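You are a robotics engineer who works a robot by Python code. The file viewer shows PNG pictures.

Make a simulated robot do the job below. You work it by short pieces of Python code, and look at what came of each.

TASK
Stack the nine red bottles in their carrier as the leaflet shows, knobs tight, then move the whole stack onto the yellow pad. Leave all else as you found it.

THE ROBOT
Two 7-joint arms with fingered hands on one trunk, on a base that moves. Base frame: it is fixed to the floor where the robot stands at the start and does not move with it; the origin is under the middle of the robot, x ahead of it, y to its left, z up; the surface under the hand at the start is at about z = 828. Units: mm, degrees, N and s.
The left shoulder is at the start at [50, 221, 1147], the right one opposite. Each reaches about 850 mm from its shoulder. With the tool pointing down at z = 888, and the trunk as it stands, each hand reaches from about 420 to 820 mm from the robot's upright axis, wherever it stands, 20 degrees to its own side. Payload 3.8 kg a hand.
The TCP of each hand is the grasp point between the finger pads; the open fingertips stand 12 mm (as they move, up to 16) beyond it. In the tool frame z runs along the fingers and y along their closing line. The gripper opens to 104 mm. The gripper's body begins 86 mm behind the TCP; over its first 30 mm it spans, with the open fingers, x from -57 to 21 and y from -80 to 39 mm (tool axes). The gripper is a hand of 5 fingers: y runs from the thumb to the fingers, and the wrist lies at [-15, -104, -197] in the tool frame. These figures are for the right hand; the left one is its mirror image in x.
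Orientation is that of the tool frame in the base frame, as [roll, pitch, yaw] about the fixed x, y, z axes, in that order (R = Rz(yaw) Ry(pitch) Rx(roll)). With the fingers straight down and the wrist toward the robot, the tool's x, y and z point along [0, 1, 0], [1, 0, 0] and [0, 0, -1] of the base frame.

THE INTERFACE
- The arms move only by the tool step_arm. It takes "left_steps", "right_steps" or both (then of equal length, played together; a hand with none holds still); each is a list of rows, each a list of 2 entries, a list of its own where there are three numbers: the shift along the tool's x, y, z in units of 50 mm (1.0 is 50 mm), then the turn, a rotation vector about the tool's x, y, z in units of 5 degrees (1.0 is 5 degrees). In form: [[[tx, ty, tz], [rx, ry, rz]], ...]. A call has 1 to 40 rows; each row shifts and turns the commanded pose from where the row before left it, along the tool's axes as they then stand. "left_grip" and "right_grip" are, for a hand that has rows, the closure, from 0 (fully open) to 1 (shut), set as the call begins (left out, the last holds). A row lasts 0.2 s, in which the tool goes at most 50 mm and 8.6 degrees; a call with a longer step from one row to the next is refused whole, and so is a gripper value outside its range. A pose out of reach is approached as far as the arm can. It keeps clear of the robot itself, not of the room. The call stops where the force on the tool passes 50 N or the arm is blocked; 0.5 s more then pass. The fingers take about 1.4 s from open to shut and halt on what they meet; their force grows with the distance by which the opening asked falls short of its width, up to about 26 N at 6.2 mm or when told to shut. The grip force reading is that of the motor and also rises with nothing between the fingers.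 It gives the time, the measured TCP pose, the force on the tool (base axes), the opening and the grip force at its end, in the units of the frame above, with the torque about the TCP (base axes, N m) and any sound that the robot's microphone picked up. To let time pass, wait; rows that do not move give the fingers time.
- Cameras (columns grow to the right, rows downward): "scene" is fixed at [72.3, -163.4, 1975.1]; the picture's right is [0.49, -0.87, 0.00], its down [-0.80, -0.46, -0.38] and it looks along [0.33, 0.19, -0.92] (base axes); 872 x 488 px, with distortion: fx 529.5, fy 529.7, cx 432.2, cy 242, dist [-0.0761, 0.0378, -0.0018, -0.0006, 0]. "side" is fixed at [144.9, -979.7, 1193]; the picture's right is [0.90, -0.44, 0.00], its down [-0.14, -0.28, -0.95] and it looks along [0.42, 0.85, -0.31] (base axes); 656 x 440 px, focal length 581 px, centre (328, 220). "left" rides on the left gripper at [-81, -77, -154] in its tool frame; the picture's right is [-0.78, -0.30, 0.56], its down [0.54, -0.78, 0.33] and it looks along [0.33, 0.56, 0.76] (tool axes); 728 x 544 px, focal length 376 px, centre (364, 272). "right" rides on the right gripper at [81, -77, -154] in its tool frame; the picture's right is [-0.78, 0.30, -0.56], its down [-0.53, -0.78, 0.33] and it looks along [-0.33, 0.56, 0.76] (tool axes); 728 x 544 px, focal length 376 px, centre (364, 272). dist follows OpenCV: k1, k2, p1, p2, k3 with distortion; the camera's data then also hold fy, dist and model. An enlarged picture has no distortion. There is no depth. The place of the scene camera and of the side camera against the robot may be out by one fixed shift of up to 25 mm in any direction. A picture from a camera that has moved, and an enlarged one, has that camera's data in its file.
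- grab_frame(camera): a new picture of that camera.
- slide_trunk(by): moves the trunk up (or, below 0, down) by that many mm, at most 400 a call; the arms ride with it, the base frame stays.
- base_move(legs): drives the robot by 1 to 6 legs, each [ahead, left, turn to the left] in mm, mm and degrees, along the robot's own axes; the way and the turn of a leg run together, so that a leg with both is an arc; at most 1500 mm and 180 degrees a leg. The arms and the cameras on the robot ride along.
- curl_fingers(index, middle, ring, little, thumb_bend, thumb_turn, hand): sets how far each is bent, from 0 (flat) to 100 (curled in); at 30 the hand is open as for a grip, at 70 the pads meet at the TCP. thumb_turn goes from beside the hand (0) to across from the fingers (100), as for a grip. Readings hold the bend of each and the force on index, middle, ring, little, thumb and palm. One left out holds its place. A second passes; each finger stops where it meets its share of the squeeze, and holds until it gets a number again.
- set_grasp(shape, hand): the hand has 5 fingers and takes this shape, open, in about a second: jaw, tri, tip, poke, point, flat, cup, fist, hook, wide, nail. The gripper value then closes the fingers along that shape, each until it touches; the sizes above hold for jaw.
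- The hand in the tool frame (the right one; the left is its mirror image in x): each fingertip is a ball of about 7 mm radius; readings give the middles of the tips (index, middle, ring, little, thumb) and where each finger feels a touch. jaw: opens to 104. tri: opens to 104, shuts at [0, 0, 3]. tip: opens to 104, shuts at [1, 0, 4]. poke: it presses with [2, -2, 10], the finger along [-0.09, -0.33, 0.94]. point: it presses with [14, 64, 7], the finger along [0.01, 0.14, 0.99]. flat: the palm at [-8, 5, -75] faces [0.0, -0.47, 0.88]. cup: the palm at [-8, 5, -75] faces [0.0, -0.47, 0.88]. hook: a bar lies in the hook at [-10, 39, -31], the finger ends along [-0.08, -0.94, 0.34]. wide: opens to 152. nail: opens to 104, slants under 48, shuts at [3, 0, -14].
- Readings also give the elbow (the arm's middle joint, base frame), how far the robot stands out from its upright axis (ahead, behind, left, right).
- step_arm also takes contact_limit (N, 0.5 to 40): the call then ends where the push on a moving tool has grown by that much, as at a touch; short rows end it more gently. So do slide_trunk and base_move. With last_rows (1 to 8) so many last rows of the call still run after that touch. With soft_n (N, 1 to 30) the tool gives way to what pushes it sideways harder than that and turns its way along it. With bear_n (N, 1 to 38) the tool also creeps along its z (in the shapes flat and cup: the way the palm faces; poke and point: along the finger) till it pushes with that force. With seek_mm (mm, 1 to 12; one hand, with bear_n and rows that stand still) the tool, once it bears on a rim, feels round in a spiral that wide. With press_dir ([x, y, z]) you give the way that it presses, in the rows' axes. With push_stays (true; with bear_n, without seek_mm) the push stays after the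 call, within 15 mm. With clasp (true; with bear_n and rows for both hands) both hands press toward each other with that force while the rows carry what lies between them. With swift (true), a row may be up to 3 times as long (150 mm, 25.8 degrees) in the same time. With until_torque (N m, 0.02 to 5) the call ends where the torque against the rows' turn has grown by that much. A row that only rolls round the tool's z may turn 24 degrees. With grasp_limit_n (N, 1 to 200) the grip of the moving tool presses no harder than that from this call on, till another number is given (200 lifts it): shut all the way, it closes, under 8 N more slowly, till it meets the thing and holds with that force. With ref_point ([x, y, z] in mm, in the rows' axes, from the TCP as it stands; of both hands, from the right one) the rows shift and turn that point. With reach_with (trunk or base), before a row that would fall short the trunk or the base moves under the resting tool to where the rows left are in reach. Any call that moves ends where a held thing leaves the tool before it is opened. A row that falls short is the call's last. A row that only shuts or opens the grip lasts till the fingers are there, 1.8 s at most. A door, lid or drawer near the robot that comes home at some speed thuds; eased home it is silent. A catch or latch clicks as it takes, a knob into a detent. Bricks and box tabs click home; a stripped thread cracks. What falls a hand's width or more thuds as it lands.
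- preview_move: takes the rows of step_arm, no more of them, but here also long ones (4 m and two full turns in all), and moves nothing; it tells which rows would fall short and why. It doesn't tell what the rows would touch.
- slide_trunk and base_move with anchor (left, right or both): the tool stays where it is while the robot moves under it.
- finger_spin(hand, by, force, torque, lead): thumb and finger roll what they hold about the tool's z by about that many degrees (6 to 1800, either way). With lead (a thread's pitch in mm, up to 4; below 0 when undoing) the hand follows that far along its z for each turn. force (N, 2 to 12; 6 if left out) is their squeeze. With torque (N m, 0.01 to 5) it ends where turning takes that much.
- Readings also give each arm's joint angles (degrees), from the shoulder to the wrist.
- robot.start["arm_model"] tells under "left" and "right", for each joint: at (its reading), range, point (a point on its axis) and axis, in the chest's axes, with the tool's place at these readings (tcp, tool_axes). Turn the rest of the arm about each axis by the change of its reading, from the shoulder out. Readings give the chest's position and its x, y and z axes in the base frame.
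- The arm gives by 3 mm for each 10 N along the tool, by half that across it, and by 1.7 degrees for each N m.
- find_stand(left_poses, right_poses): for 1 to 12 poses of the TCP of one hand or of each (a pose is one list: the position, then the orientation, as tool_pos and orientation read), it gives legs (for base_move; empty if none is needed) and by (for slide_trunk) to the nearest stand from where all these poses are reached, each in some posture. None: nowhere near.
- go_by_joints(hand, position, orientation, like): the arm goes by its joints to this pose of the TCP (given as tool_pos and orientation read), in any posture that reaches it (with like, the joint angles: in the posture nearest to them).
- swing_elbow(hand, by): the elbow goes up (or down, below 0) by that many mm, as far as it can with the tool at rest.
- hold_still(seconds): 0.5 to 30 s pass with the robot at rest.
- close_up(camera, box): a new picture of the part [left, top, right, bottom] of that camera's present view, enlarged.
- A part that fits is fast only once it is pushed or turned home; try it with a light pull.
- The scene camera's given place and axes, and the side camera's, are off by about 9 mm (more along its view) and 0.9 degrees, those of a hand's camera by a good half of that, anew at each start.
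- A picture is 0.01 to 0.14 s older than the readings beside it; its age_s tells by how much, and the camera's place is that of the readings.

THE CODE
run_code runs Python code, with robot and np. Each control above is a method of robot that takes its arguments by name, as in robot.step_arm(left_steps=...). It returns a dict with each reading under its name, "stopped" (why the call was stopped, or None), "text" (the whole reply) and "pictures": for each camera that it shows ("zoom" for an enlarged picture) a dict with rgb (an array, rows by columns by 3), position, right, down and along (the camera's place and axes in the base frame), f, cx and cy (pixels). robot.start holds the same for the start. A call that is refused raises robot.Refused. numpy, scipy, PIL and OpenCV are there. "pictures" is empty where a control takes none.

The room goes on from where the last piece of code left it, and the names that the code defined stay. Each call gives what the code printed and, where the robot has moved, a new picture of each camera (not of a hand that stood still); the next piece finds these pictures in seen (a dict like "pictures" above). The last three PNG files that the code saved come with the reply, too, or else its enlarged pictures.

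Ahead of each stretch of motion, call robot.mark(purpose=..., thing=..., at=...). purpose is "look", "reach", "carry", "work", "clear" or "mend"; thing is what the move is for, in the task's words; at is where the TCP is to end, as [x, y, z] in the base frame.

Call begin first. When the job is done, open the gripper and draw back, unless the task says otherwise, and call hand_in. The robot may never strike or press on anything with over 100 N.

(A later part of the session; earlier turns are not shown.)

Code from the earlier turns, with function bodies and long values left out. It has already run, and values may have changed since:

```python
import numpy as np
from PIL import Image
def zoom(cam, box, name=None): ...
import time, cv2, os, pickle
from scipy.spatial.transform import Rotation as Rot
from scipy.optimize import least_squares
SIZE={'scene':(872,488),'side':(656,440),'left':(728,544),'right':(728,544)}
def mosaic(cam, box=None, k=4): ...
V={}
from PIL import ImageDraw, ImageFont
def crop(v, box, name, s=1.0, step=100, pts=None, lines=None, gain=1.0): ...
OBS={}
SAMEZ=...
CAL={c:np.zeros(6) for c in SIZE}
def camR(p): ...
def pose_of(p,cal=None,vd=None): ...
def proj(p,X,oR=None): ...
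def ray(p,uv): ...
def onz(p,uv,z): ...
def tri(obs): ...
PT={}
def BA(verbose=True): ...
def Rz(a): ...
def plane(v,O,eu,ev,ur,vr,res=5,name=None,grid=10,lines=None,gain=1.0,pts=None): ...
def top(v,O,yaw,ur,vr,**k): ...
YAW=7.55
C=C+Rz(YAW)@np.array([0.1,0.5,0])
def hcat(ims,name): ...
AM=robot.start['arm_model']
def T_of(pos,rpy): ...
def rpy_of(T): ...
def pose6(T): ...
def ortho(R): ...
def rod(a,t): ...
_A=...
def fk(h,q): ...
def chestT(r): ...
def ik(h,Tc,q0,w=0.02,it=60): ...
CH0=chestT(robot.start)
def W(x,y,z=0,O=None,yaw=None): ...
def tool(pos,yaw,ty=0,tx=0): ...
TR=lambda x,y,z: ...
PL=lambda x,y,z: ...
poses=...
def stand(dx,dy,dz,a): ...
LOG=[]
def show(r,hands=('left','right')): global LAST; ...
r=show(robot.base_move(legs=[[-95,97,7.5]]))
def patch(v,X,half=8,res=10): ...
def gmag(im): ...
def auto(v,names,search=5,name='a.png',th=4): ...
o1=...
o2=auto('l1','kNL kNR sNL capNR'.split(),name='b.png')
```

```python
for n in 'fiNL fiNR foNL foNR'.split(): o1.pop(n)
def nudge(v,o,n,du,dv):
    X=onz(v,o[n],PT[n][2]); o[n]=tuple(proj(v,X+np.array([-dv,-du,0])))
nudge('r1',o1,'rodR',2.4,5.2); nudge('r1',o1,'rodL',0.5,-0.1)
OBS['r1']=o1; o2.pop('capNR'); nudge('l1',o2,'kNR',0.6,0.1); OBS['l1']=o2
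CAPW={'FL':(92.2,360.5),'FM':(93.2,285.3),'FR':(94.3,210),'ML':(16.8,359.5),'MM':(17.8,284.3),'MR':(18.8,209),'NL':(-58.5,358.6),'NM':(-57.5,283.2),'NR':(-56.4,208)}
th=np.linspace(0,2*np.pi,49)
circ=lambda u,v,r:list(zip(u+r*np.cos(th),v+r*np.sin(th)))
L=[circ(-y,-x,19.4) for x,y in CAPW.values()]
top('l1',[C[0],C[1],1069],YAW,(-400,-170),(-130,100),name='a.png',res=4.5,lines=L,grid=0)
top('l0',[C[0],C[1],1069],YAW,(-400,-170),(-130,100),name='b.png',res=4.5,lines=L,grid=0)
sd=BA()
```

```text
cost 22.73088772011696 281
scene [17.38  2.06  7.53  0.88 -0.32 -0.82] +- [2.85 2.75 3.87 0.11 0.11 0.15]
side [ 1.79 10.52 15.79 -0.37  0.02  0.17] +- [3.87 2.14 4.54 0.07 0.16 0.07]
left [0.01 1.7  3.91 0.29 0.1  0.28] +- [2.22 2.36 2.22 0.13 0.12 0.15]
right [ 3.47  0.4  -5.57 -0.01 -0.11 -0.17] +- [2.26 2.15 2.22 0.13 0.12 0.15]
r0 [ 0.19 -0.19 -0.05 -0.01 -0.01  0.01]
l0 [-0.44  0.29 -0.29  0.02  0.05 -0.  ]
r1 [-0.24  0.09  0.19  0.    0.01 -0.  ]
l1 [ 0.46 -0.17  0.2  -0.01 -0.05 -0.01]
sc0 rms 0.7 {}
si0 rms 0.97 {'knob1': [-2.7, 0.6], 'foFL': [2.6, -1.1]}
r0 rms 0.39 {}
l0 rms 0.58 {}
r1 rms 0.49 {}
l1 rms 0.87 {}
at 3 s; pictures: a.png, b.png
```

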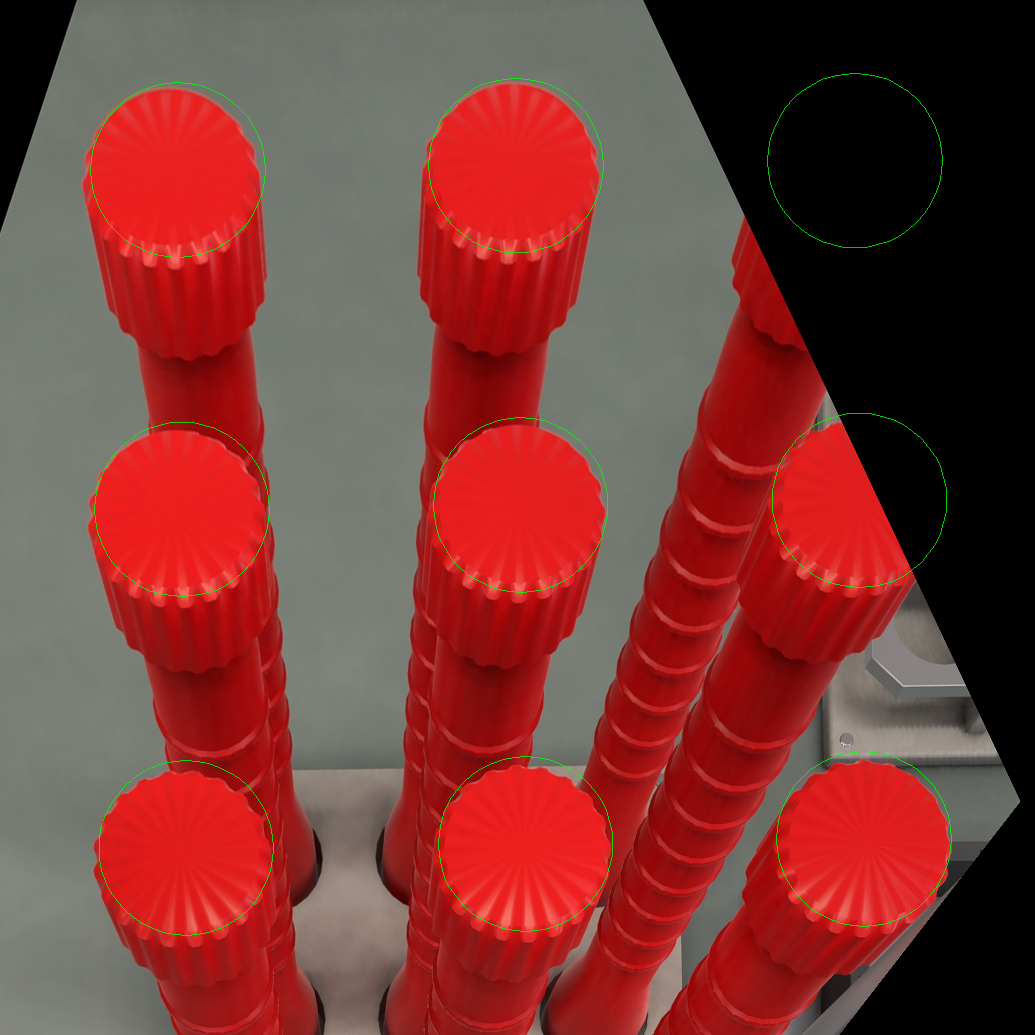

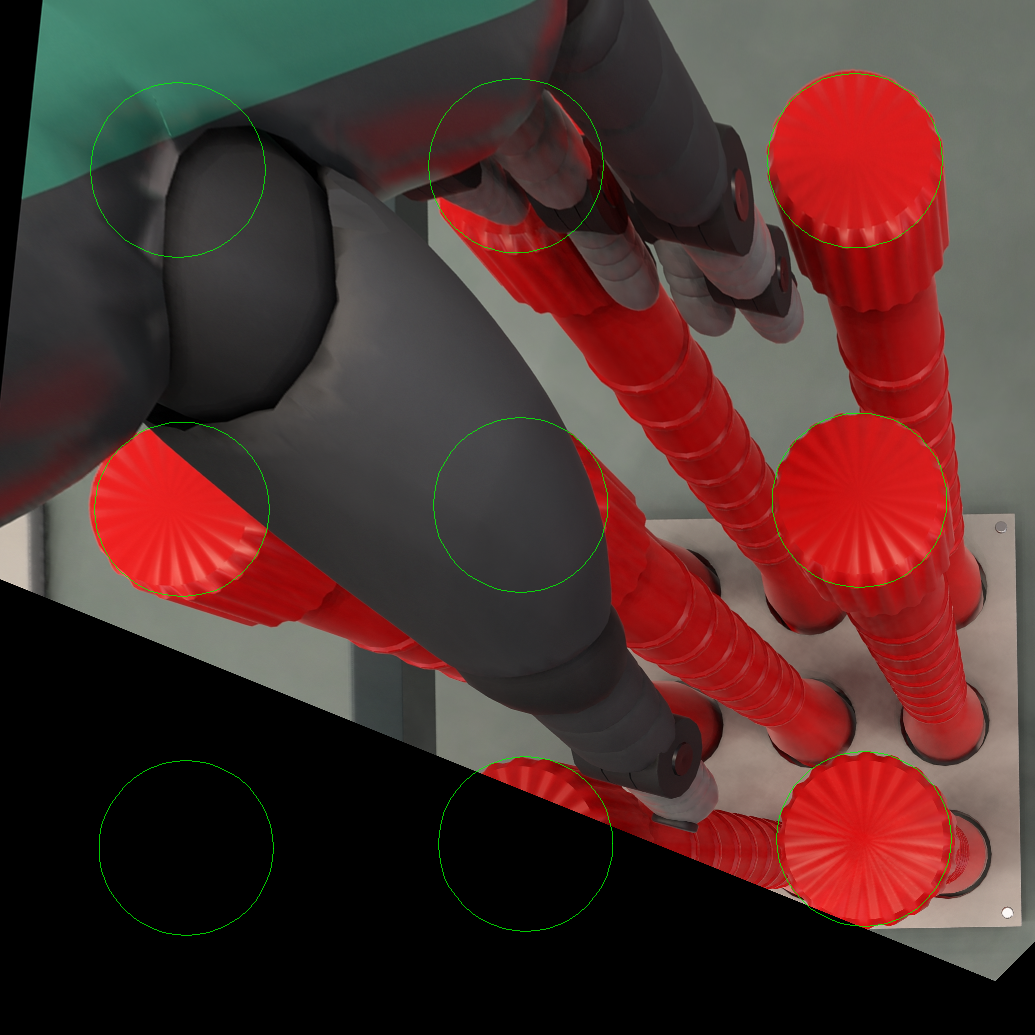

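```python
def update_frames():
    global C,YAW
    c=np.mean([PT[n] for n in ['foFL','foFR','foNL','foNR']],0); e=PT['rodL']-PT['rodR']; e2=PT['bFL']+PT['bNL']-PT['bFR']-PT['bNR']
    YAW=np.degrees(np.arctan2(-e[0],e[1]))*0.5+0.5*np.degrees(np.arctan2(-e2[0],e2[1]))
    C=c+Rz(YAW)@np.array([0.1,0.5,0])
    return C,YAW
print(update_frames())
# tray frame: keep the offsets measured before, tied to the tray's screws
_old={'tFL':[582.54,67.89],'tFR':[620.89,-191.26],'tNL':[307.95,27.35],'tNR':[346.56,-232.24]}
def trayframe():
    A=np.array(list(_old.values()));B=np.array([PT[n][:2] for n in _old]); a=A-A.mean(0);b=B-B.mean(0)
    ang=np.degrees(np.arctan2((a[:,0]*b[:,1]-a[:,1]*b[:,0]).sum(),(a*b).sum()))
    return B.mean(0)+Rz(ang)[:2,:2]@(np.array([450,-80])-A.mean(0)),8.45+ang
TO,TY=trayframe(); print(TO,TY,PT['tNL'])
TR=lambda x,y,z:W(x,y,z,TO,TY)
def meas(h,r=None):
    r=LAST if r is None else r
    return T_of(r[h+'_tool_pos'],r[h+'_orientation'])
CMD={h:meas(h) for h in('left','right')}
def interp(A,B,s):
    T=np.eye(4);T[:3,3]=A[:3,3]*(1-s)+B[:3,3]*s
    T[:3,:3]=A[:3,:3]@Rot.from_rotvec(s*Rot.from_matrix(A[:3,:3].T@B[:3,:3]).as_rotvec()).as_matrix();return T
def dist(A,B):
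    return np.linalg.norm(A[:3,3]-B[:3,3]),np.degrees(np.linalg.norm(Rot.from_matrix(A[:3,:3].T@B[:3,:3]).as_rotvec()))
def dense(wps,blend):
    out=[wps[0]]; n=len(wps); cur=wps[0]
    def seg(A,B):
        for s in np.linspace(0,1,41)[1:]: out.append(interp(A,B,s))
    for i in range(1,n-1):
        l0=max(dist(wps[i-1],wps[i])[0],1e-6); l1=max(dist(wps[i],wps[i+1])[0],1e-6)
        b=blend[i-1] if hasattr(blend,'__len__') else blend
        A=interp(wps[i],wps[i-1],min(0.5,b/l0)); B=interp(wps[i],wps[i+1],min(0.5,b/l1))
        seg(cur,A)
        for s in np.linspace(0,1,21)[1:]: out.append(interp(interp(A,wps[i],s),interp(wps[i],B,s),s))
        cur=B
    seg(cur,wps[-1]); return out
def plan(start,wps,v=40,w=7.5,blend=30,n=None,ease=True):
    D=dense([start]+list(wps),blend)
    ds=[max(a/v,b/w) for a,b in (dist(D[i],D[i+1]) for i in range(len(D)-1))]
    S=np.r_[0,np.cumsum(ds)]; L=S[-1]
    if n is None:
        n=max(1,int(np.ceil(L)))
        if ease and L>0.8: n=int(np.ceil(L+1.6))
    wt=np.ones(n)
    if ease and n>=3: wt[0]=0.4; wt[-1]=0.35
    if ease and n>=6: wt[1]=0.85; wt[-2]=0.8
    ss=np.cumsum(wt)/wt.sum()*L; out=[]
    for s in ss:
        i=min(max(np.searchsorted(S,s)-1,0),len(D)-2); out.append(interp(D[i],D[i+1],min(1,(s-S[i])/max(S[i+1]-S[i],1e-9))))
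    out[-1]=wps[-1].copy()
    return out
def rows_of(start,P):
    rows=[];A=start
    for B in P:
        t=A[:3,:3].T@(B[:3,3]-A[:3,3]); r=np.degrees(Rot.from_matrix(A[:3,:3].T@B[:3,:3]).as_rotvec())
        rows.append([(t/50).tolist(),(r/5).tolist()]);A=B
    return rows
ZERO=[[0,0,0],[0,0,0]]
def go(h,wps,grip=None,v=40,w=7.5,blend=30,n=None,ease=True,still=0,preview=False,**kw):
    P=plan(CMD[h],wps,v,w,blend,n,ease) if wps else []
    rows=rows_of(CMD[h],P)+[ZERO]*still
    if preview:
        r=robot.preview_move(**{h+'_steps':rows}); print(len(rows),r['text']); return P
    a={h+'_steps':rows}
    if grip is not None: a[h+'_grip']=float(grip)
    r=show(robot.step_arm(**a,**kw),[h])
    if P: CMD[h]=P[-1]
    M=meas(h); d=M[:3,3]-CMD[h][:3,3]; dr=np.degrees(Rot.from_matrix(M[:3,:3]@CMD[h][:3,:3].T).as_rotvec())
    print('   rows',len(rows),'meas-cmd',d,dr)
    if r['stopped'] or np.linalg.norm(d)>4: CMD[h]=M
    return r
def G(opening): return float(np.clip(1-opening/104,0,1))
def sh(T,dx=0,dy=0,dz=0,yaw=None):
    T=T.copy(); T[:3,3]+=Rz(YAW if yaw is None else yaw)@np.array([dx,dy,dz],float); return T
Y1=tool(TR(-95.8,30.9,873),TY)
wps=[tool(TR(-95.8,60,1090),TY),sh(Y1,dz=45)]
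go('right',wps,blend=80,preview=True)
robot.mark(purpose="reach",thing="first yellow divider",at=list(Y1[:3,3]))
r=show(robot.set_grasp(shape='tri',hand='right'),['right']); print(r['right_fingertips'],r['right_bend'])
r=go('right',wps,grip=G(28),blend=80); print(r['right_fingertips'],r['right_bend'],r['right_elbow'],r['chest position'])
```

```text
(array([378.87, 221.16, 861.36]), np.float64(7.589349418935328))
[449.6  -79.99] 8.500633239056674 [307.44  27.16 836.88]
12 every row is in reach
right fingertips at the last pose, as now bent (base frame): [[406.0, -48.0, 916.0], [409.0, -65.0, 915.0], [412.0, -81.0, 919.0], [412.0, -97.0, 938.0], [291.0, -71.0, 917.0]]
t 3.9 stopped: None
  right [368.5, 154.3, 1192.6] [-179.8, 0.2, 97.4] F [-0.4, 0.2, 0.2] M [-0.03, 0.05, 0.01] gap 102.1 gf 0.1 ff [0.0, 0.1, 0.1, 0.0, 0.1, 0.0] q [109.3, 24.3, -74.5, 102.0, -109.0, 99.6, -106.8]
[[8.5, 57.5, 2.4], [-8.8, 59.0, 3.8], [-24.5, -6.9, -49.4], [-37.4, -9.0, -57.6], [-0.3, -58.4, 2.4]] [31.0, 30.0, 92.0, 93.0, 30.0, 97.0]
t 6.9 stopped: None
  right [349.4, -62.2, 919.2] [179.7, -0.1, 98.5] F [-0.6, -0.7, 1.1] M [0.03, -0.02, 0.02] gap 27.5 gf 0.1 ff [0.0, 0.0, 0.1, 0.0, 0.0, 0.0] q [74.7, 74.1, -87.1, 133.4, -140.3, 65.1, -110.6]
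   ["right joints allow a turn about the tool's z of: [310.0, -40.0]"]
   rows 12 meas-cmd [-0.89  1.39  1.2 ] [ 0.14 -0.28 -0.  ]
[[8.7, 21.0, 4.2], [-7.9, 20.8, 4.1], [-25.3, -6.6, -55.5], [-36.3, -9.6, -61.5], [-0.4, -22.5, 2.4]] [59.0, 59.0, 95.0, 96.0, 60.0, 100.0] [96.2, -381.2, 1167.7] [-105.8, 89.8, 1208.3]
at 7 s; pictures: scene, right, side
```

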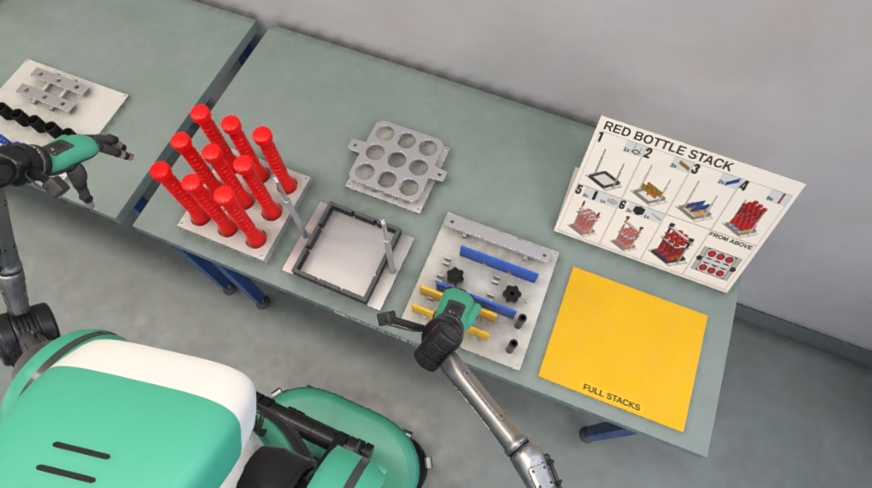

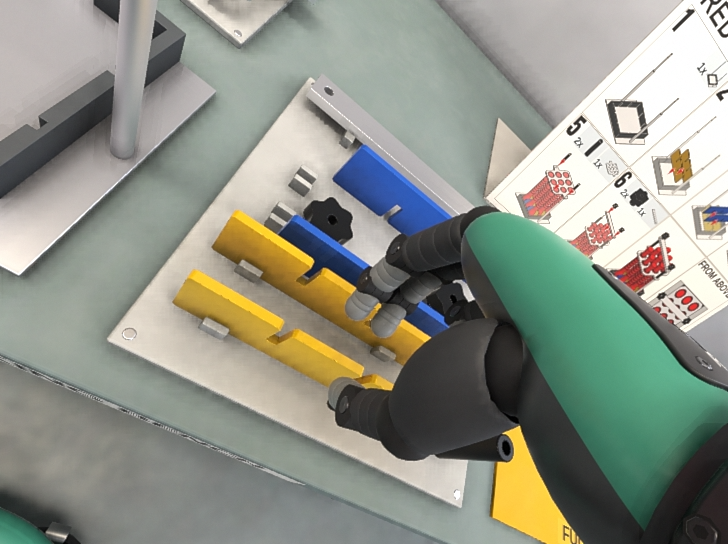

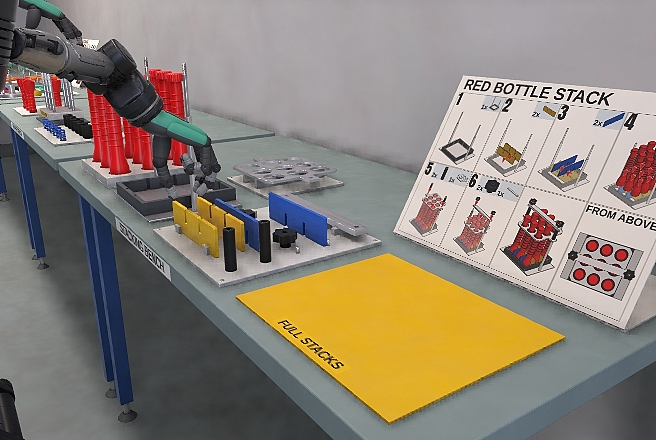

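```python
V['r2']=mosaic('right',[0,0,540,544],4)
V['si2']=mosaic('side',[80,60,260,250],6)
V['sc2']=mosaic('scene',[270,110,570,380],6)
o=auto('r2','bFR bNR barL fiFR foFR knob1 sNR sp1 tFL tNL tNR'.split())
def tips(h,r=None,T=None):
    r=LAST if r is None else r; T=meas(h,r) if T is None else T
    return np.array(r[h+'_fingertips'])@T[:3,:3].T+T[:3,3]
def ballring(v,X,rad):
    p=V[v] if isinstance(v,str) else v
    o,R=pose_of(p); d=(X-o)/np.linalg.norm(X-o); a=np.cross(d,[0.3,0.2,1]);a/=np.linalg.norm(a);b=np.cross(d,a)
    return [tuple(q) for q in proj(p,X+rad*(np.cos(th)[:,None]*a+np.sin(th)[:,None]*b))]
def around(v,X,half,name,s=1,**k):
    q=proj(v,X); hx,hy=(half,half) if np.isscalar(half) else half
    return crop(v,[q[0]-hx,q[1]-hy,q[0]+hx,q[1]+hy],name,s=s,**k)
Tm=CMD['right']; tp=tips('right',T=Tm)
around('si2',Tm[:3,3]+[0,0,30],(350,330),'b.png',s=1.6,lines=[ballring('si2',X,7) for X in tp[[0,1,4]]],gain=1.4)
around('r2',Tm[:3,3],(350,350),'c.png',s=1.4,lines=[ballring('r2',X,7) for X in tp[[0,1,4]]],gain=1.3)
print(V['r2']['position'],CMD['right']@np.array([81,-77,-154,1]))
```

```text
[ 259.7    6.6 1072.2] [ 262.16    5.13 1072.      1.  ]
at 7 s; pictures: a.png, b.png, c.png
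```

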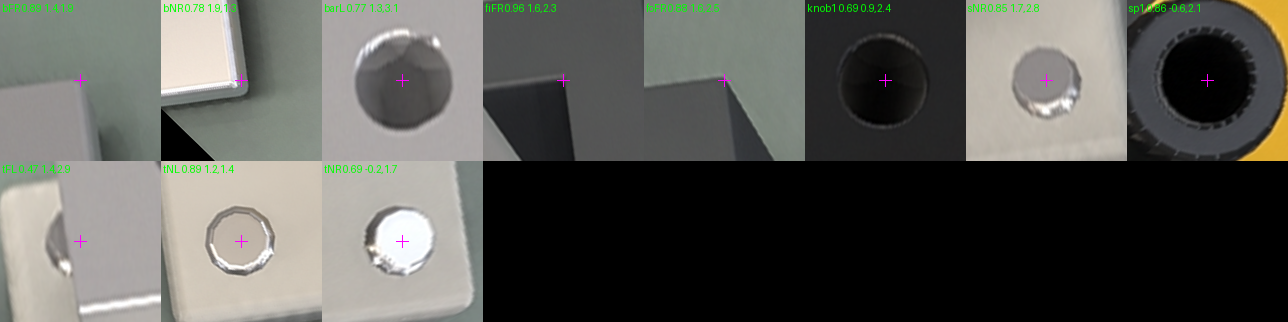

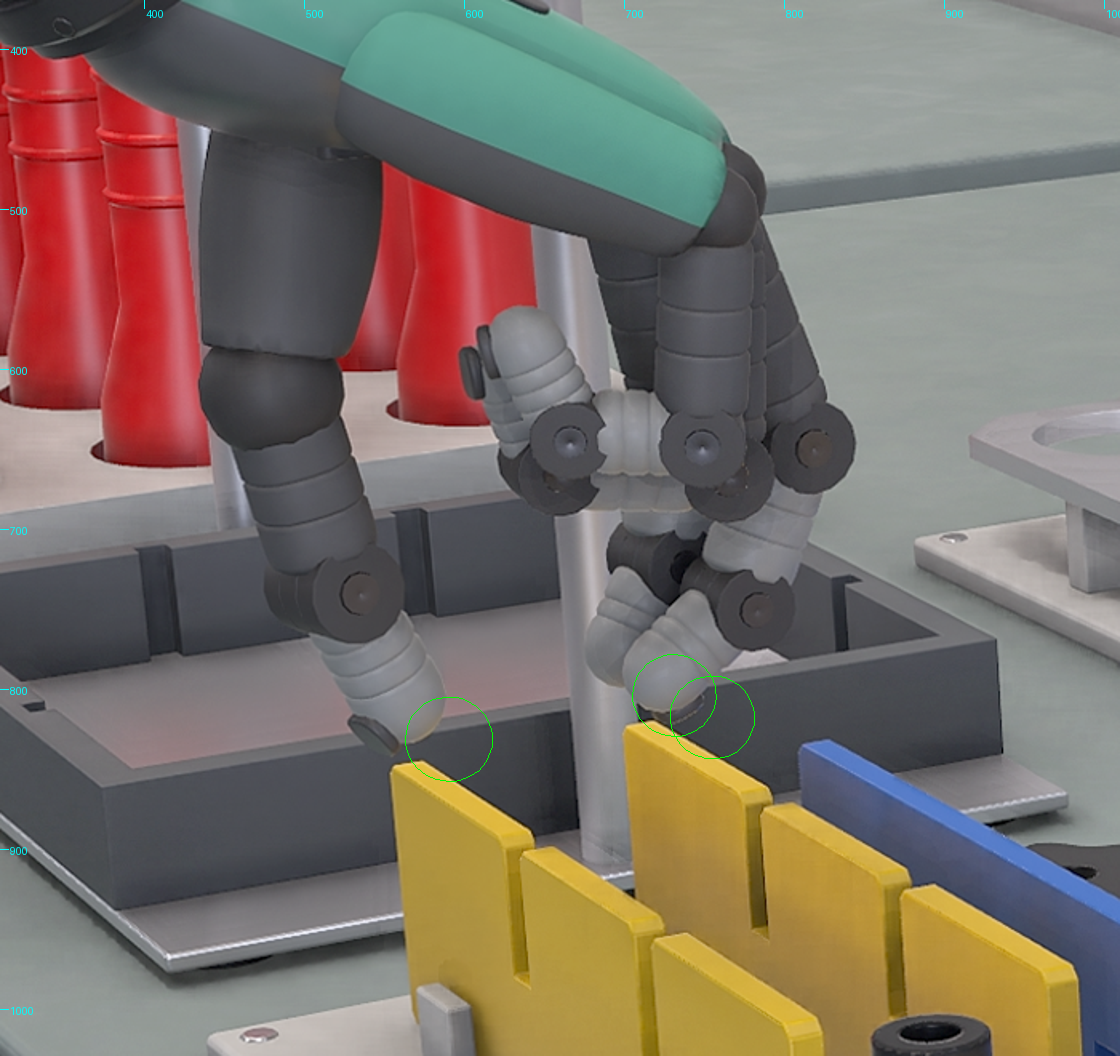

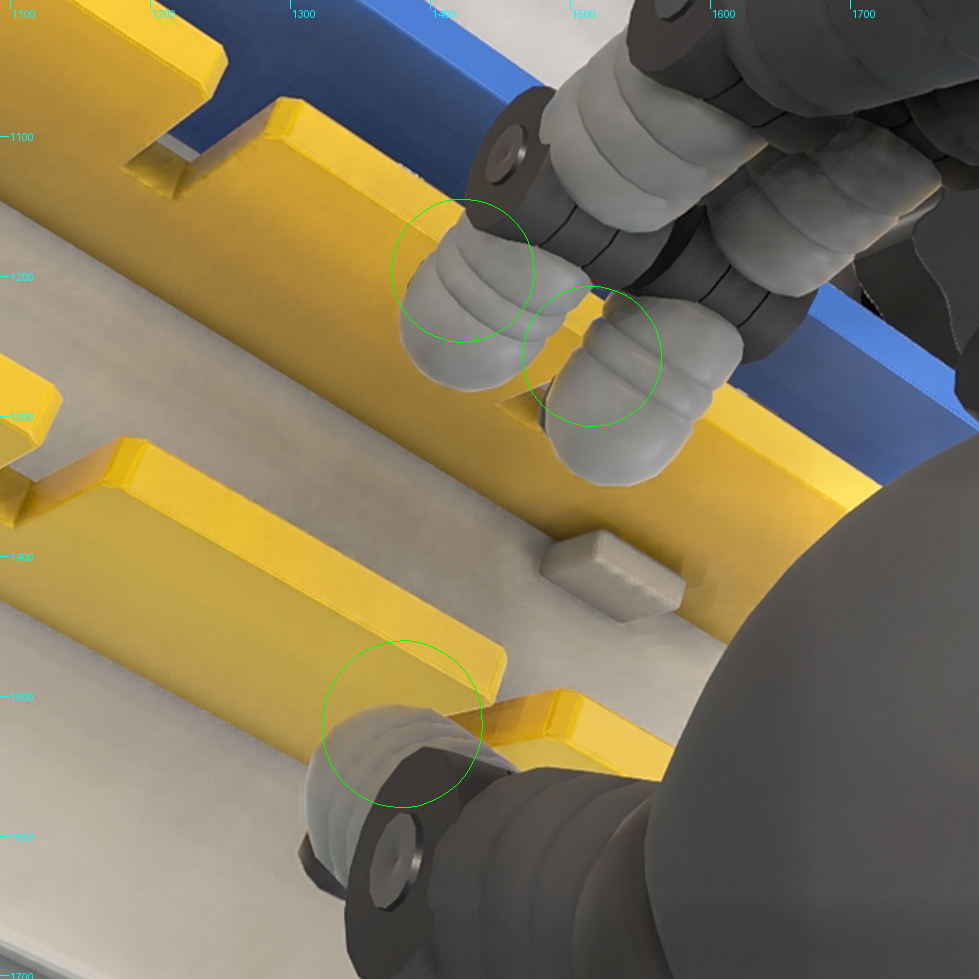

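```python
def camT(p):
    T=np.eye(4);T[:3,:3]=camR(p);T[:3,3]=p['position'];return T
RD={'r0':robot.start,'l0':robot.start,'r1':LOG[1],'l1':LOG[1],'r2':LOG[3]}
for v,r in RD.items():
    h=V[v]['cam']; M=np.linalg.inv(meas(h,r))@camT(V[v]); print(v,M[:3,3],Rot.from_matrix(M[:3,:3]).as_euler('xyz',degrees=True))
print(camT(seen['right'])[:3,3],V['r2']['position'])
for i in range(3): print(robot.grab_frame(camera='right')['pictures']['right']['position'])
around('si2',Tm[:3,3],(200,130),'a.png',s=3,gain=1.4,step=20)
around('r2',Tm[:3,3],(220,280),'b.png',s=2,gain=1.3,step=20)
around('sc2',Tm[:3,3]+[0,0,50],(300,300),'c.png',s=1.5,gain=1.3,step=50);
```

```text
r0 [  80.7  -77.6 -152.9] [ 23.5   33.82 159.06]
l0 [ -81.5  -75.3 -155.4] [  23.57  -33.78 -159.08]
r1 [  80.72  -77.81 -153.34] [ 23.76  33.88 159.2 ]
l1 [ -80.77  -75.98 -154.21] [  23.47  -33.82 -159.05]
r2 [  81.57  -77.74 -153.27] [ 23.59  33.85 159.15]
[ 259.7    6.6 1072.2] [ 259.7    6.6 1072.2]
[ 259.7    6.6 1072.2]
[ 259.7    6.6 1072.2]
[ 259.7    6.6 1072.2]
at 7 s; pictures: a.png, b.png, c.png
```

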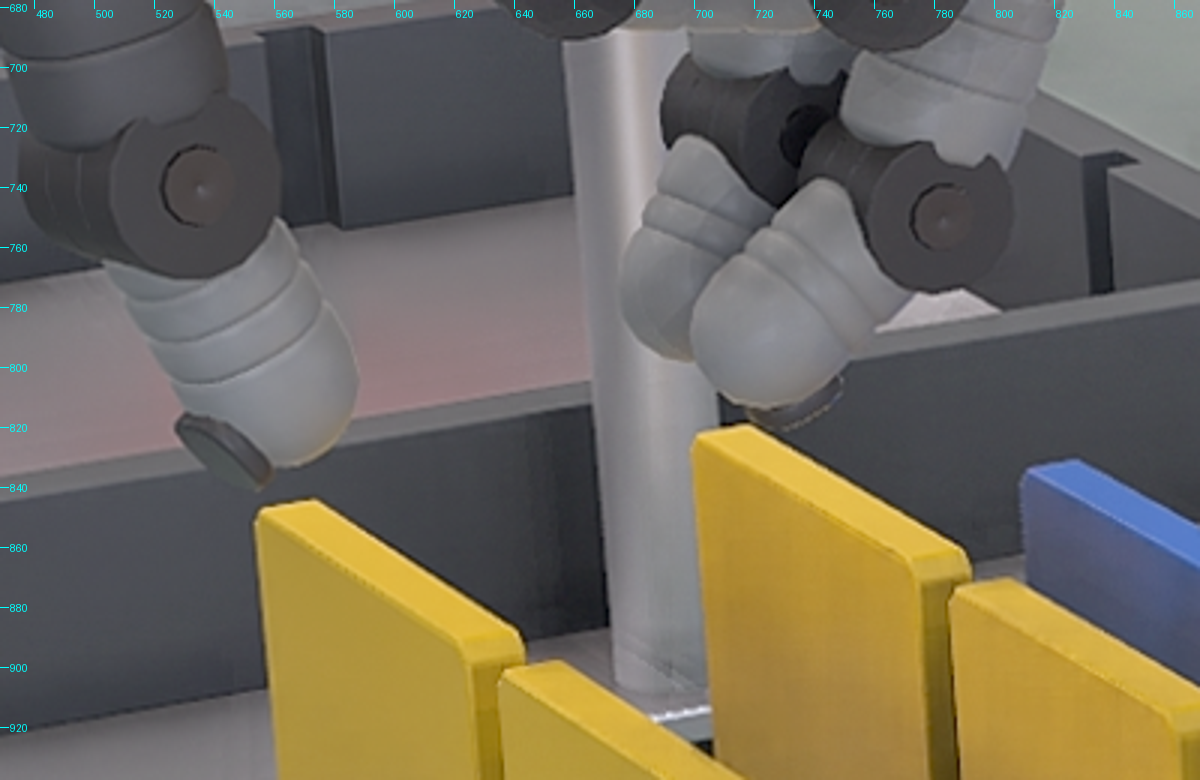

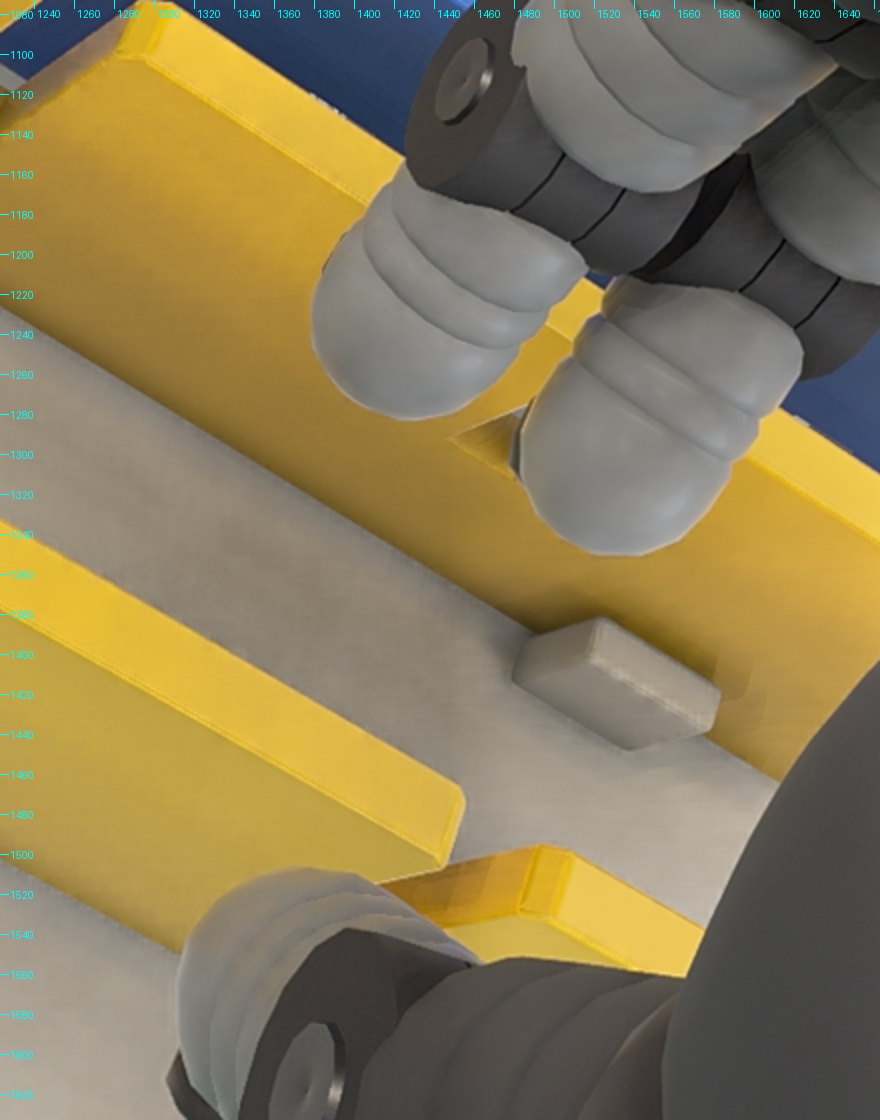

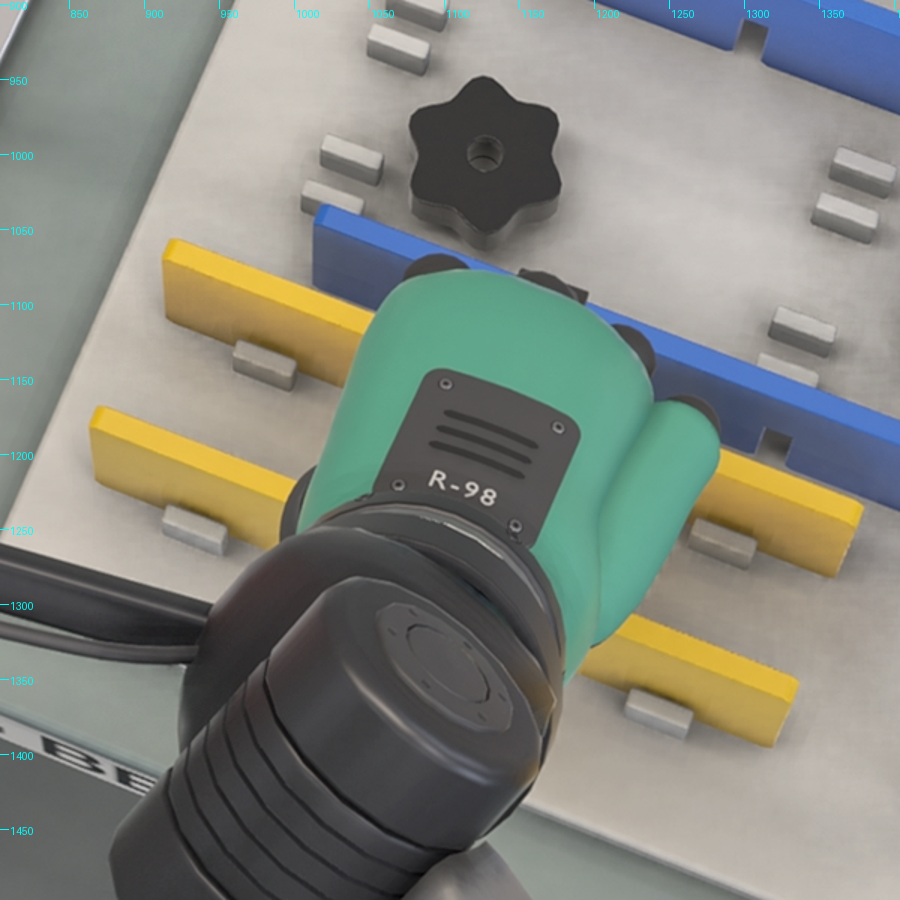

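```python
crop('r1',[1400,850,1900,1250],'a.png',s=2.2,step=20,gain=1.3)
print(V['r1']['cx'],V['r1']['cy'],V['l1']['cx'],V['l1']['cy'],V['l0']['cx'],V['l0']['cy'])
i1=crop('l0',[450,850,900,1250],None,s=2,step=20,gain=1.3); i2=crop('l0',[900,1780,1220,2175],None,s=2,step=20,gain=1.3)
hcat([i1,i2],'b.png')
crop('r0',[1150,1750,1500,2080],'c.png',s=2,step=20,gain=1.3);
```

```text
1456.0 688.0 176.0 1088.0 856.0 1088.0
at 7 s; pictures: a.png, b.png, c.png
```

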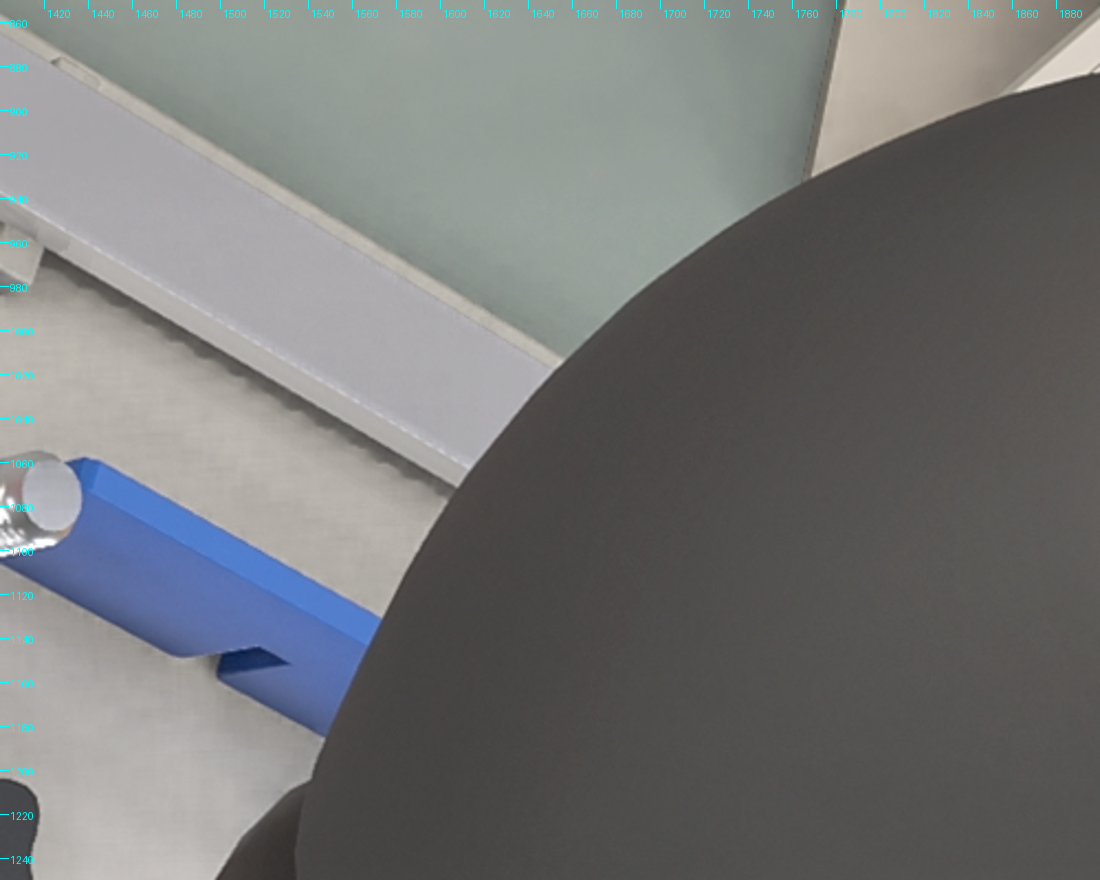

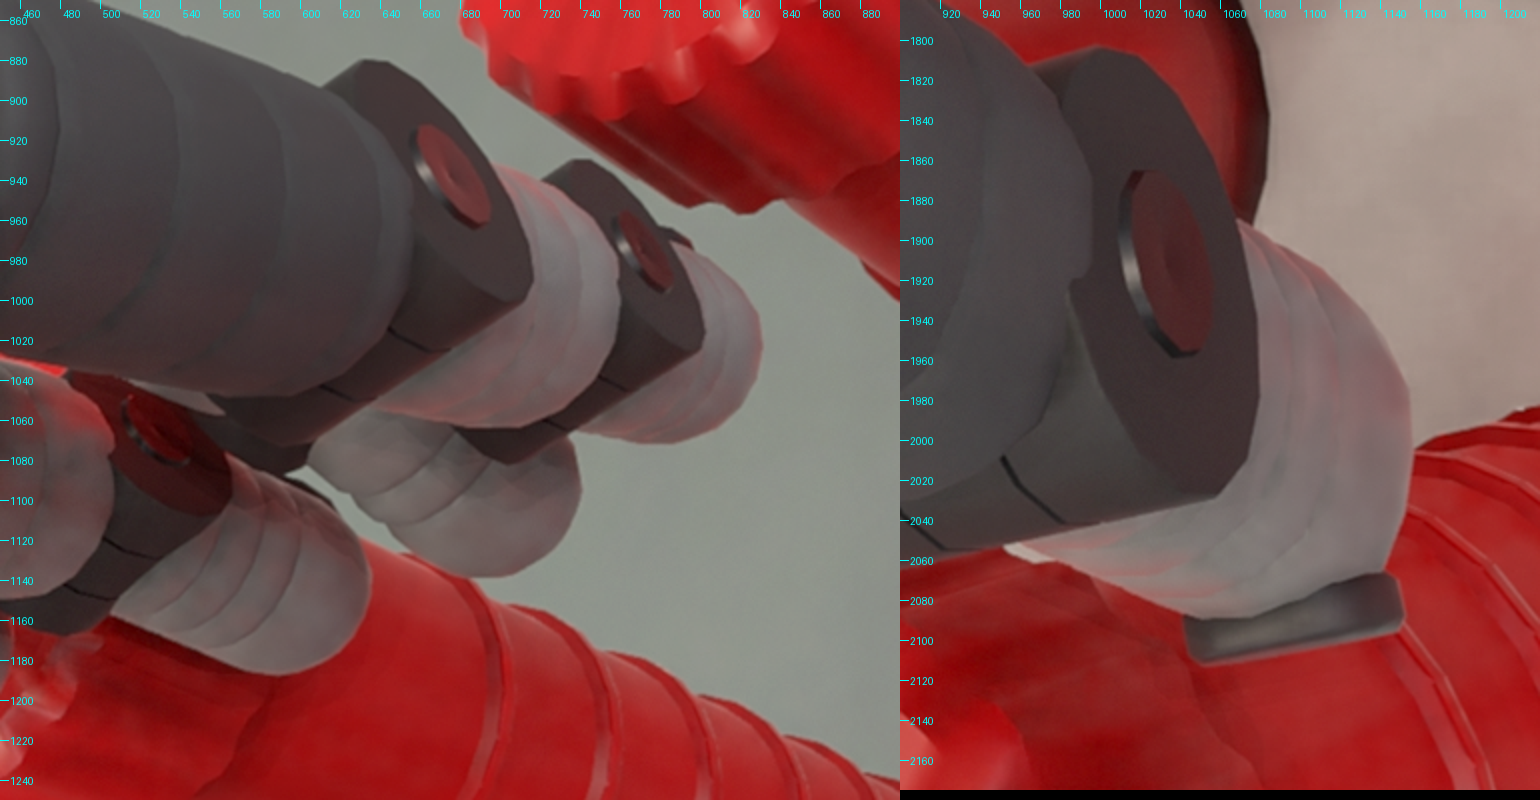

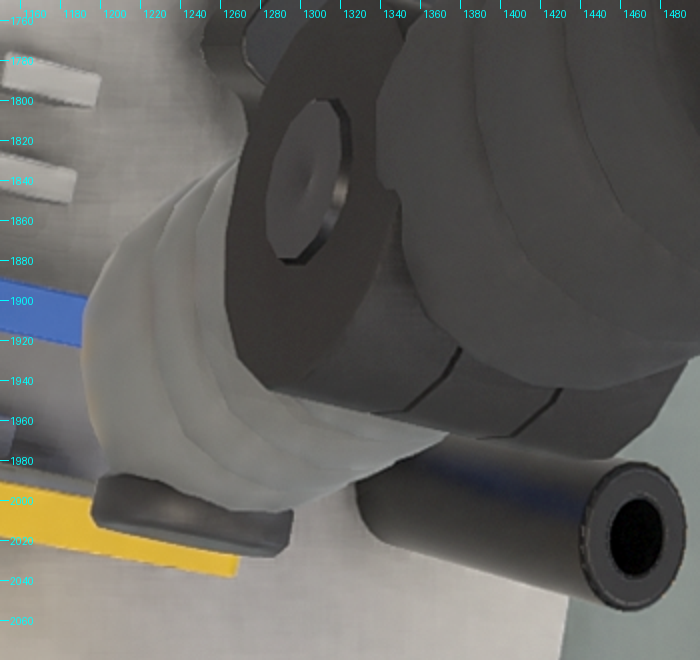

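```python
MN={'right':T_of([81,-76.9,-153.8],[23.58,33.83,159.09]),'left':T_of([-81,-76.9,-153.8],[23.58,-33.83,-159.09])}
def toolT(v,cal=None,vd=None):
    """true tool pose at the time of hand view v"""
    p=V[v] if isinstance(v,str) else v
    o,R=pose_of(p,np.zeros(6),vd); T=np.eye(4);T[:3,:3]=R;T[:3,3]=o
    return T@np.linalg.inv(MN[p['cam']])
o.pop('tFL');o.pop('bFR');o.pop('bNR'); OBS['r2']=o
TIPOBS=[]  # (hand view, observing view, point in tool frame, pixel, sigma in px)
ft=lambda r,h,i:np.array(r[h+'_fingertips'][i])
for i,a,b in[(0,(1429.5,1231.5),(700.2,772.8)),(1,(1533,1300.5),(724.5,787.5)),(4,(1370.5,1568),(560.2,805.2))]:
    TIPOBS+= [('r2','r2',ft(RD['r2'],'right',i),a,5),('r2','si2',ft(RD['r2'],'right',i),b,2.5)]
TIPOBS.append(('r0','r0',ft(robot.start,'right',4),(1260,1925),9))
for i,a in[(0,(783,1023)),(1,(695,1092)),(2,(591,1142)),(4,(1085,2005))]:
    TIPOBS.append(('l0','l0',ft(robot.start,'left',i),a,5 if i<4 else 9))
EXTRA=[]
def BA(verbose=True):
    names=sorted({n for o in OBS.values() for n in o})
    for n in names:
        if n not in PT:
            ob=[(v,o[n]) for v,o in OBS.items() if n in o]
            PT[n]=tri(ob)[0] if len(ob)>1 else onz(*ob[0],845)
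    cams=list(SIZE); hv=[v for v in OBS if V[v]['cam'] in('left','right')]
    def unpack(x):
        cal={c:x[6*i:6*i+6] for i,c in enumerate(cams)}; k=24
        vd={v:x[k+6*i:k+6*i+6] for i,v in enumerate(hv)}; k+=6*len(hv)
        P={n:x[k+3*i:k+3*i+3] for i,n in enumerate(names)}
        return cal,vd,P
    def tipres(cal,vd):
        r=[]
        for hvw,v,X,uv,sg in TIPOBS:
            T=toolT(hvw,vd=vd[hvw]); p=V[v]
            r.append((proj(p,T[:3,:3]@X+T[:3,3],pose_of(p,cal[p['cam']],vd.get(v,np.zeros(6))))-uv)/sg)
        return r
    def res(x):
        cal,vd,P=unpack(x); r=[]
        for v,o in OBS.items():
            p=V[v]; oR=pose_of(p,cal[p['cam']],vd.get(v,np.zeros(6)))
            r.append(((proj(p,np.array([P[n] for n in o]),oR)-np.array(list(o.values())))/1.0).ravel())
        for c in cams:
            s=np.array([14,14,16,.7,.7,.7]) if c in('scene','side') else np.array([4,4,5,.45,.45,.45])
            r.append(cal[c]/s)
        for v in hv: r.append(vd[v]/np.array([1.1,1.1,1.1,.12,.12,.12]))
        for g in SAMEZ:
            z=np.array([P[n][2] for n in g if n in P]); r.append((z-z.mean())/0.15)
        r+=tipres(cal,vd)
        for f in EXTRA: r.append(np.atleast_1d(f(P,cal)))
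        return np.concatenate(r)
    x0=np.concatenate([CAL[c] for c in cams]+[V[v].get('vd',np.zeros(6)) for v in hv]+[PT[n] for n in names])
    s=least_squares(res,x0,loss='soft_l1',f_scale=2.0,x_scale='jac')
    cal,vd,P=unpack(s.x)
    for c in cams: CAL[c]=cal[c].copy()
    for v in hv: V[v]['vd']=vd[v].copy()
    for n in names: PT[n]=P[n].copy()
    cov=np.linalg.pinv(s.jac.T@s.jac); sd=unpack(np.sqrt(np.diag(cov)))
    if verbose:
        print('cost',s.cost,len(s.fun))
        for c in cams: print(c,CAL[c],'+-',sd[0][c])
        for v in hv: print(v,V[v]['vd'])
        for v,o in OBS.items():
            e={n:np.round(proj(v,PT[n])-o[n],1) for n in o}
            print(v,'rms',np.sqrt(np.mean([q@q for q in e.values()])).round(2),{n:q.tolist() for n,q in e.items() if q@q>6})
        print('tips',np.round(tipres(cal,vd),1).tolist())
    return sd[2]
sd=BA()
print(update_frames()); TO,TY=trayframe(); print(TO,TY,PT['tNL'],sd['tNL'])
print(toolT('r2')[:3,3],rpy_of(toolT('r2')),CMD['right'][:3,3])
```

```text
cost 44.1718371787672 324
scene [18.19 -1.1  12.88  0.89 -0.22 -0.46] +- [1.87 1.75 2.3  0.09 0.1  0.11]
side [ 1.63 17.63 17.04 -0.36  0.38  0.3 ] +- [2.52 1.35 3.   0.05 0.12 0.06]
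left [-2.01 -1.88 15.74  0.52  0.18  0.6 ] +- [0.61 0.61 1.07 0.13 0.13 0.13]
right [ 1.19 -4.31  2.7  -0.24 -0.05  0.1 ] +- [0.55 0.52 0.57 0.11 0.12 0.12]
r0 [ 0.22 -0.56 -0.17  0.01 -0.01 -0.01]
l0 [-1.29  0.2  -0.28  0.    0.1  -0.  ]
r1 [ 0.37  0.22  0.31  0.01 -0.02 -0.02]
l1 [ 0.14 -0.23  0.27 -0.01 -0.07 -0.02]
r2 [ 0.29  0.41  0.03 -0.02 -0.02 -0.01]
sc0 rms 0.71 {}
si0 rms 0.98 {'knob1': [-2.8, 0.7], 'foFL': [2.5, -1.2]}
r0 rms 0.37 {}
l0 rms 0.55 {}
r1 rms 0.47 {}
l1 rms 0.74 {}
r2 rms 0.27 {}
tips [[-0.6, -0.1], [0.0, 0.9], [-1.9, -1.3], [-0.2, 0.4], [2.2, 2.2], [-0.6, -1.0], [0.9, -1.2], [0.8, 0.8], [0.4, 0.1], [-1.0, -0.6], [-0.8, -1.2]]
(array([387.03, 223.44, 853.28]), np.float64(7.199772400788277))
[456.06 -79.48] 8.12484745778209 [314.06  28.98 828.63] [0.77 0.81 1.02]
[348.81 -61.52 918.79] [179.67  -0.07  98.44] [350.29 -63.59 918.  ]
at 7 s; pictures: none, as the robot has not moved
```

```python
for n,ob in dict(y1L=[('sc0',(1762,1370)),('si0',(686,1026))],y2L=[('sc0',(1811,1258)),('si0',(832,1001))]).items(): print(tri(ob))
ZD=878.2
def rect(uc,vc,L,T): return [(uc-L/2,vc-T/2),(uc+L/2,vc-T/2),(uc+L/2,vc+T/2),(uc-L/2,vc+T/2),(uc-L/2,vc-T/2)]
L=[rect(-30.9,95.8,175,5.8),rect(-30.9,51.1,175,5.8),rect(2.4,29.1,181,5.8),rect(21.3,-67.8,181,5.8)]
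top('sc0',[*TO,ZD],TY,(-130,120),(10,110),name='a.png',res=6,lines=L,grid=0)
top('r2',[*TO,ZD],TY,(-130,120),(10,110),name='b.png',res=6,lines=L,grid=0)
top('sc2',C,YAW,(-110,110),(-110,110),name='c.png',gain=1.6)
for n in sorted(PT): print(n,PT[n],(PT[n]-[C[0],C[1],0])@Rz(YAW))
```

```text
(array([345.34,  23.09, 878.27]), [0.65, 0.65])
(array([390.04,  29.37, 878.26]), [0.57, 0.57])
bFL [465.63 358.68 827.08] [ 94.93 124.33 827.08]
bFR [496.93 111.71 827.1 ] [  95.03 -124.62  827.1 ]
bNL [277.24 334.52 827.09] [-95.   123.97 827.09]
bNR [308.47  87.88 827.1 ] [ -94.92 -124.64  827.1 ]
barL [570.21  51.62 850.58] [ 160.2  -193.42  850.58]
barR [ 601.76 -171.8   850.58] [ 163.5  -419.03  850.58]
capFR [ 455.6   444.48 1059.79] [  95.73  210.71 1059.79]
capNR [ 304.47  424.59 1059.75] [ -56.7   209.92 1059.75]
earL [629.65 361.61 856.82] [258.03 106.68 856.82]
earR [661.5  138.09 856.79] [ 261.61 -119.08  856.79]
fiFL [462.79 317.15 853.25] [ 86.91  83.48 853.25]
fiFR [483.73 150.97 853.29] [ 86.85 -84.01 853.29]
fiNL [290.1  295.45 853.27] [-87.14  83.6  853.27]
fiNR [311.25 128.5  853.27] [-87.08 -84.69 853.27]
foFL [470.02 327.37 853.27] [ 95.37  92.71 853.27]
foFR [493.5  143.36 853.24] [ 95.6  -92.78 853.24]
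foNL [280.74 303.18 853.28] [-95.46  92.44 853.28]
foNR [303.71 117.79 853.32] [-95.91 -94.37 853.32]
kFR [493.03 415.8  846.85] [129.27 177.56 846.85]
kNL [244.49 602.78 846.81] [-93.87 394.22 846.81]
kNR [275.59 384.87 846.85] [-90.33 174.13 846.85]
knob1 [455.82 -20.59 853.36] [  37.66 -250.73  853.36]
knob2 [ 482.   -148.95  853.32] [  47.55 -381.35  853.32]
rodL [ 373.12  335.07 1106.27] [   0.19  112.5  1106.27]
rodR [ 401.36  110.9  1106.25] [   0.11 -113.45 1106.25]
sFR [747.24 167.53 828.84] [ 350.37 -100.61  828.84]
sNL [539.59 323.63 828.85] [163.92  80.28 828.85]
sNR [565.48 141.59 828.82] [ 166.79 -103.56  828.82]
sp1 [ 373.95 -201.41  892.5 ] [ -66.22 -419.86  892.5 ]
sp2 [ 431.52 -193.07  892.5 ] [  -8.06 -418.79  892.5 ]
tFL [590.06  68.55 828.64] [ 182.02 -179.11  828.64]
tFR [ 626.85 -192.22  828.65] [ 185.83 -442.43  828.65]
tNL [314.06  28.98 828.63] [ -96.77 -183.78  828.63]
tNR [ 351.16 -231.82  828.64] [ -92.65 -447.17  828.64]
at 7 s; pictures: a.png, b.png, c.png
```

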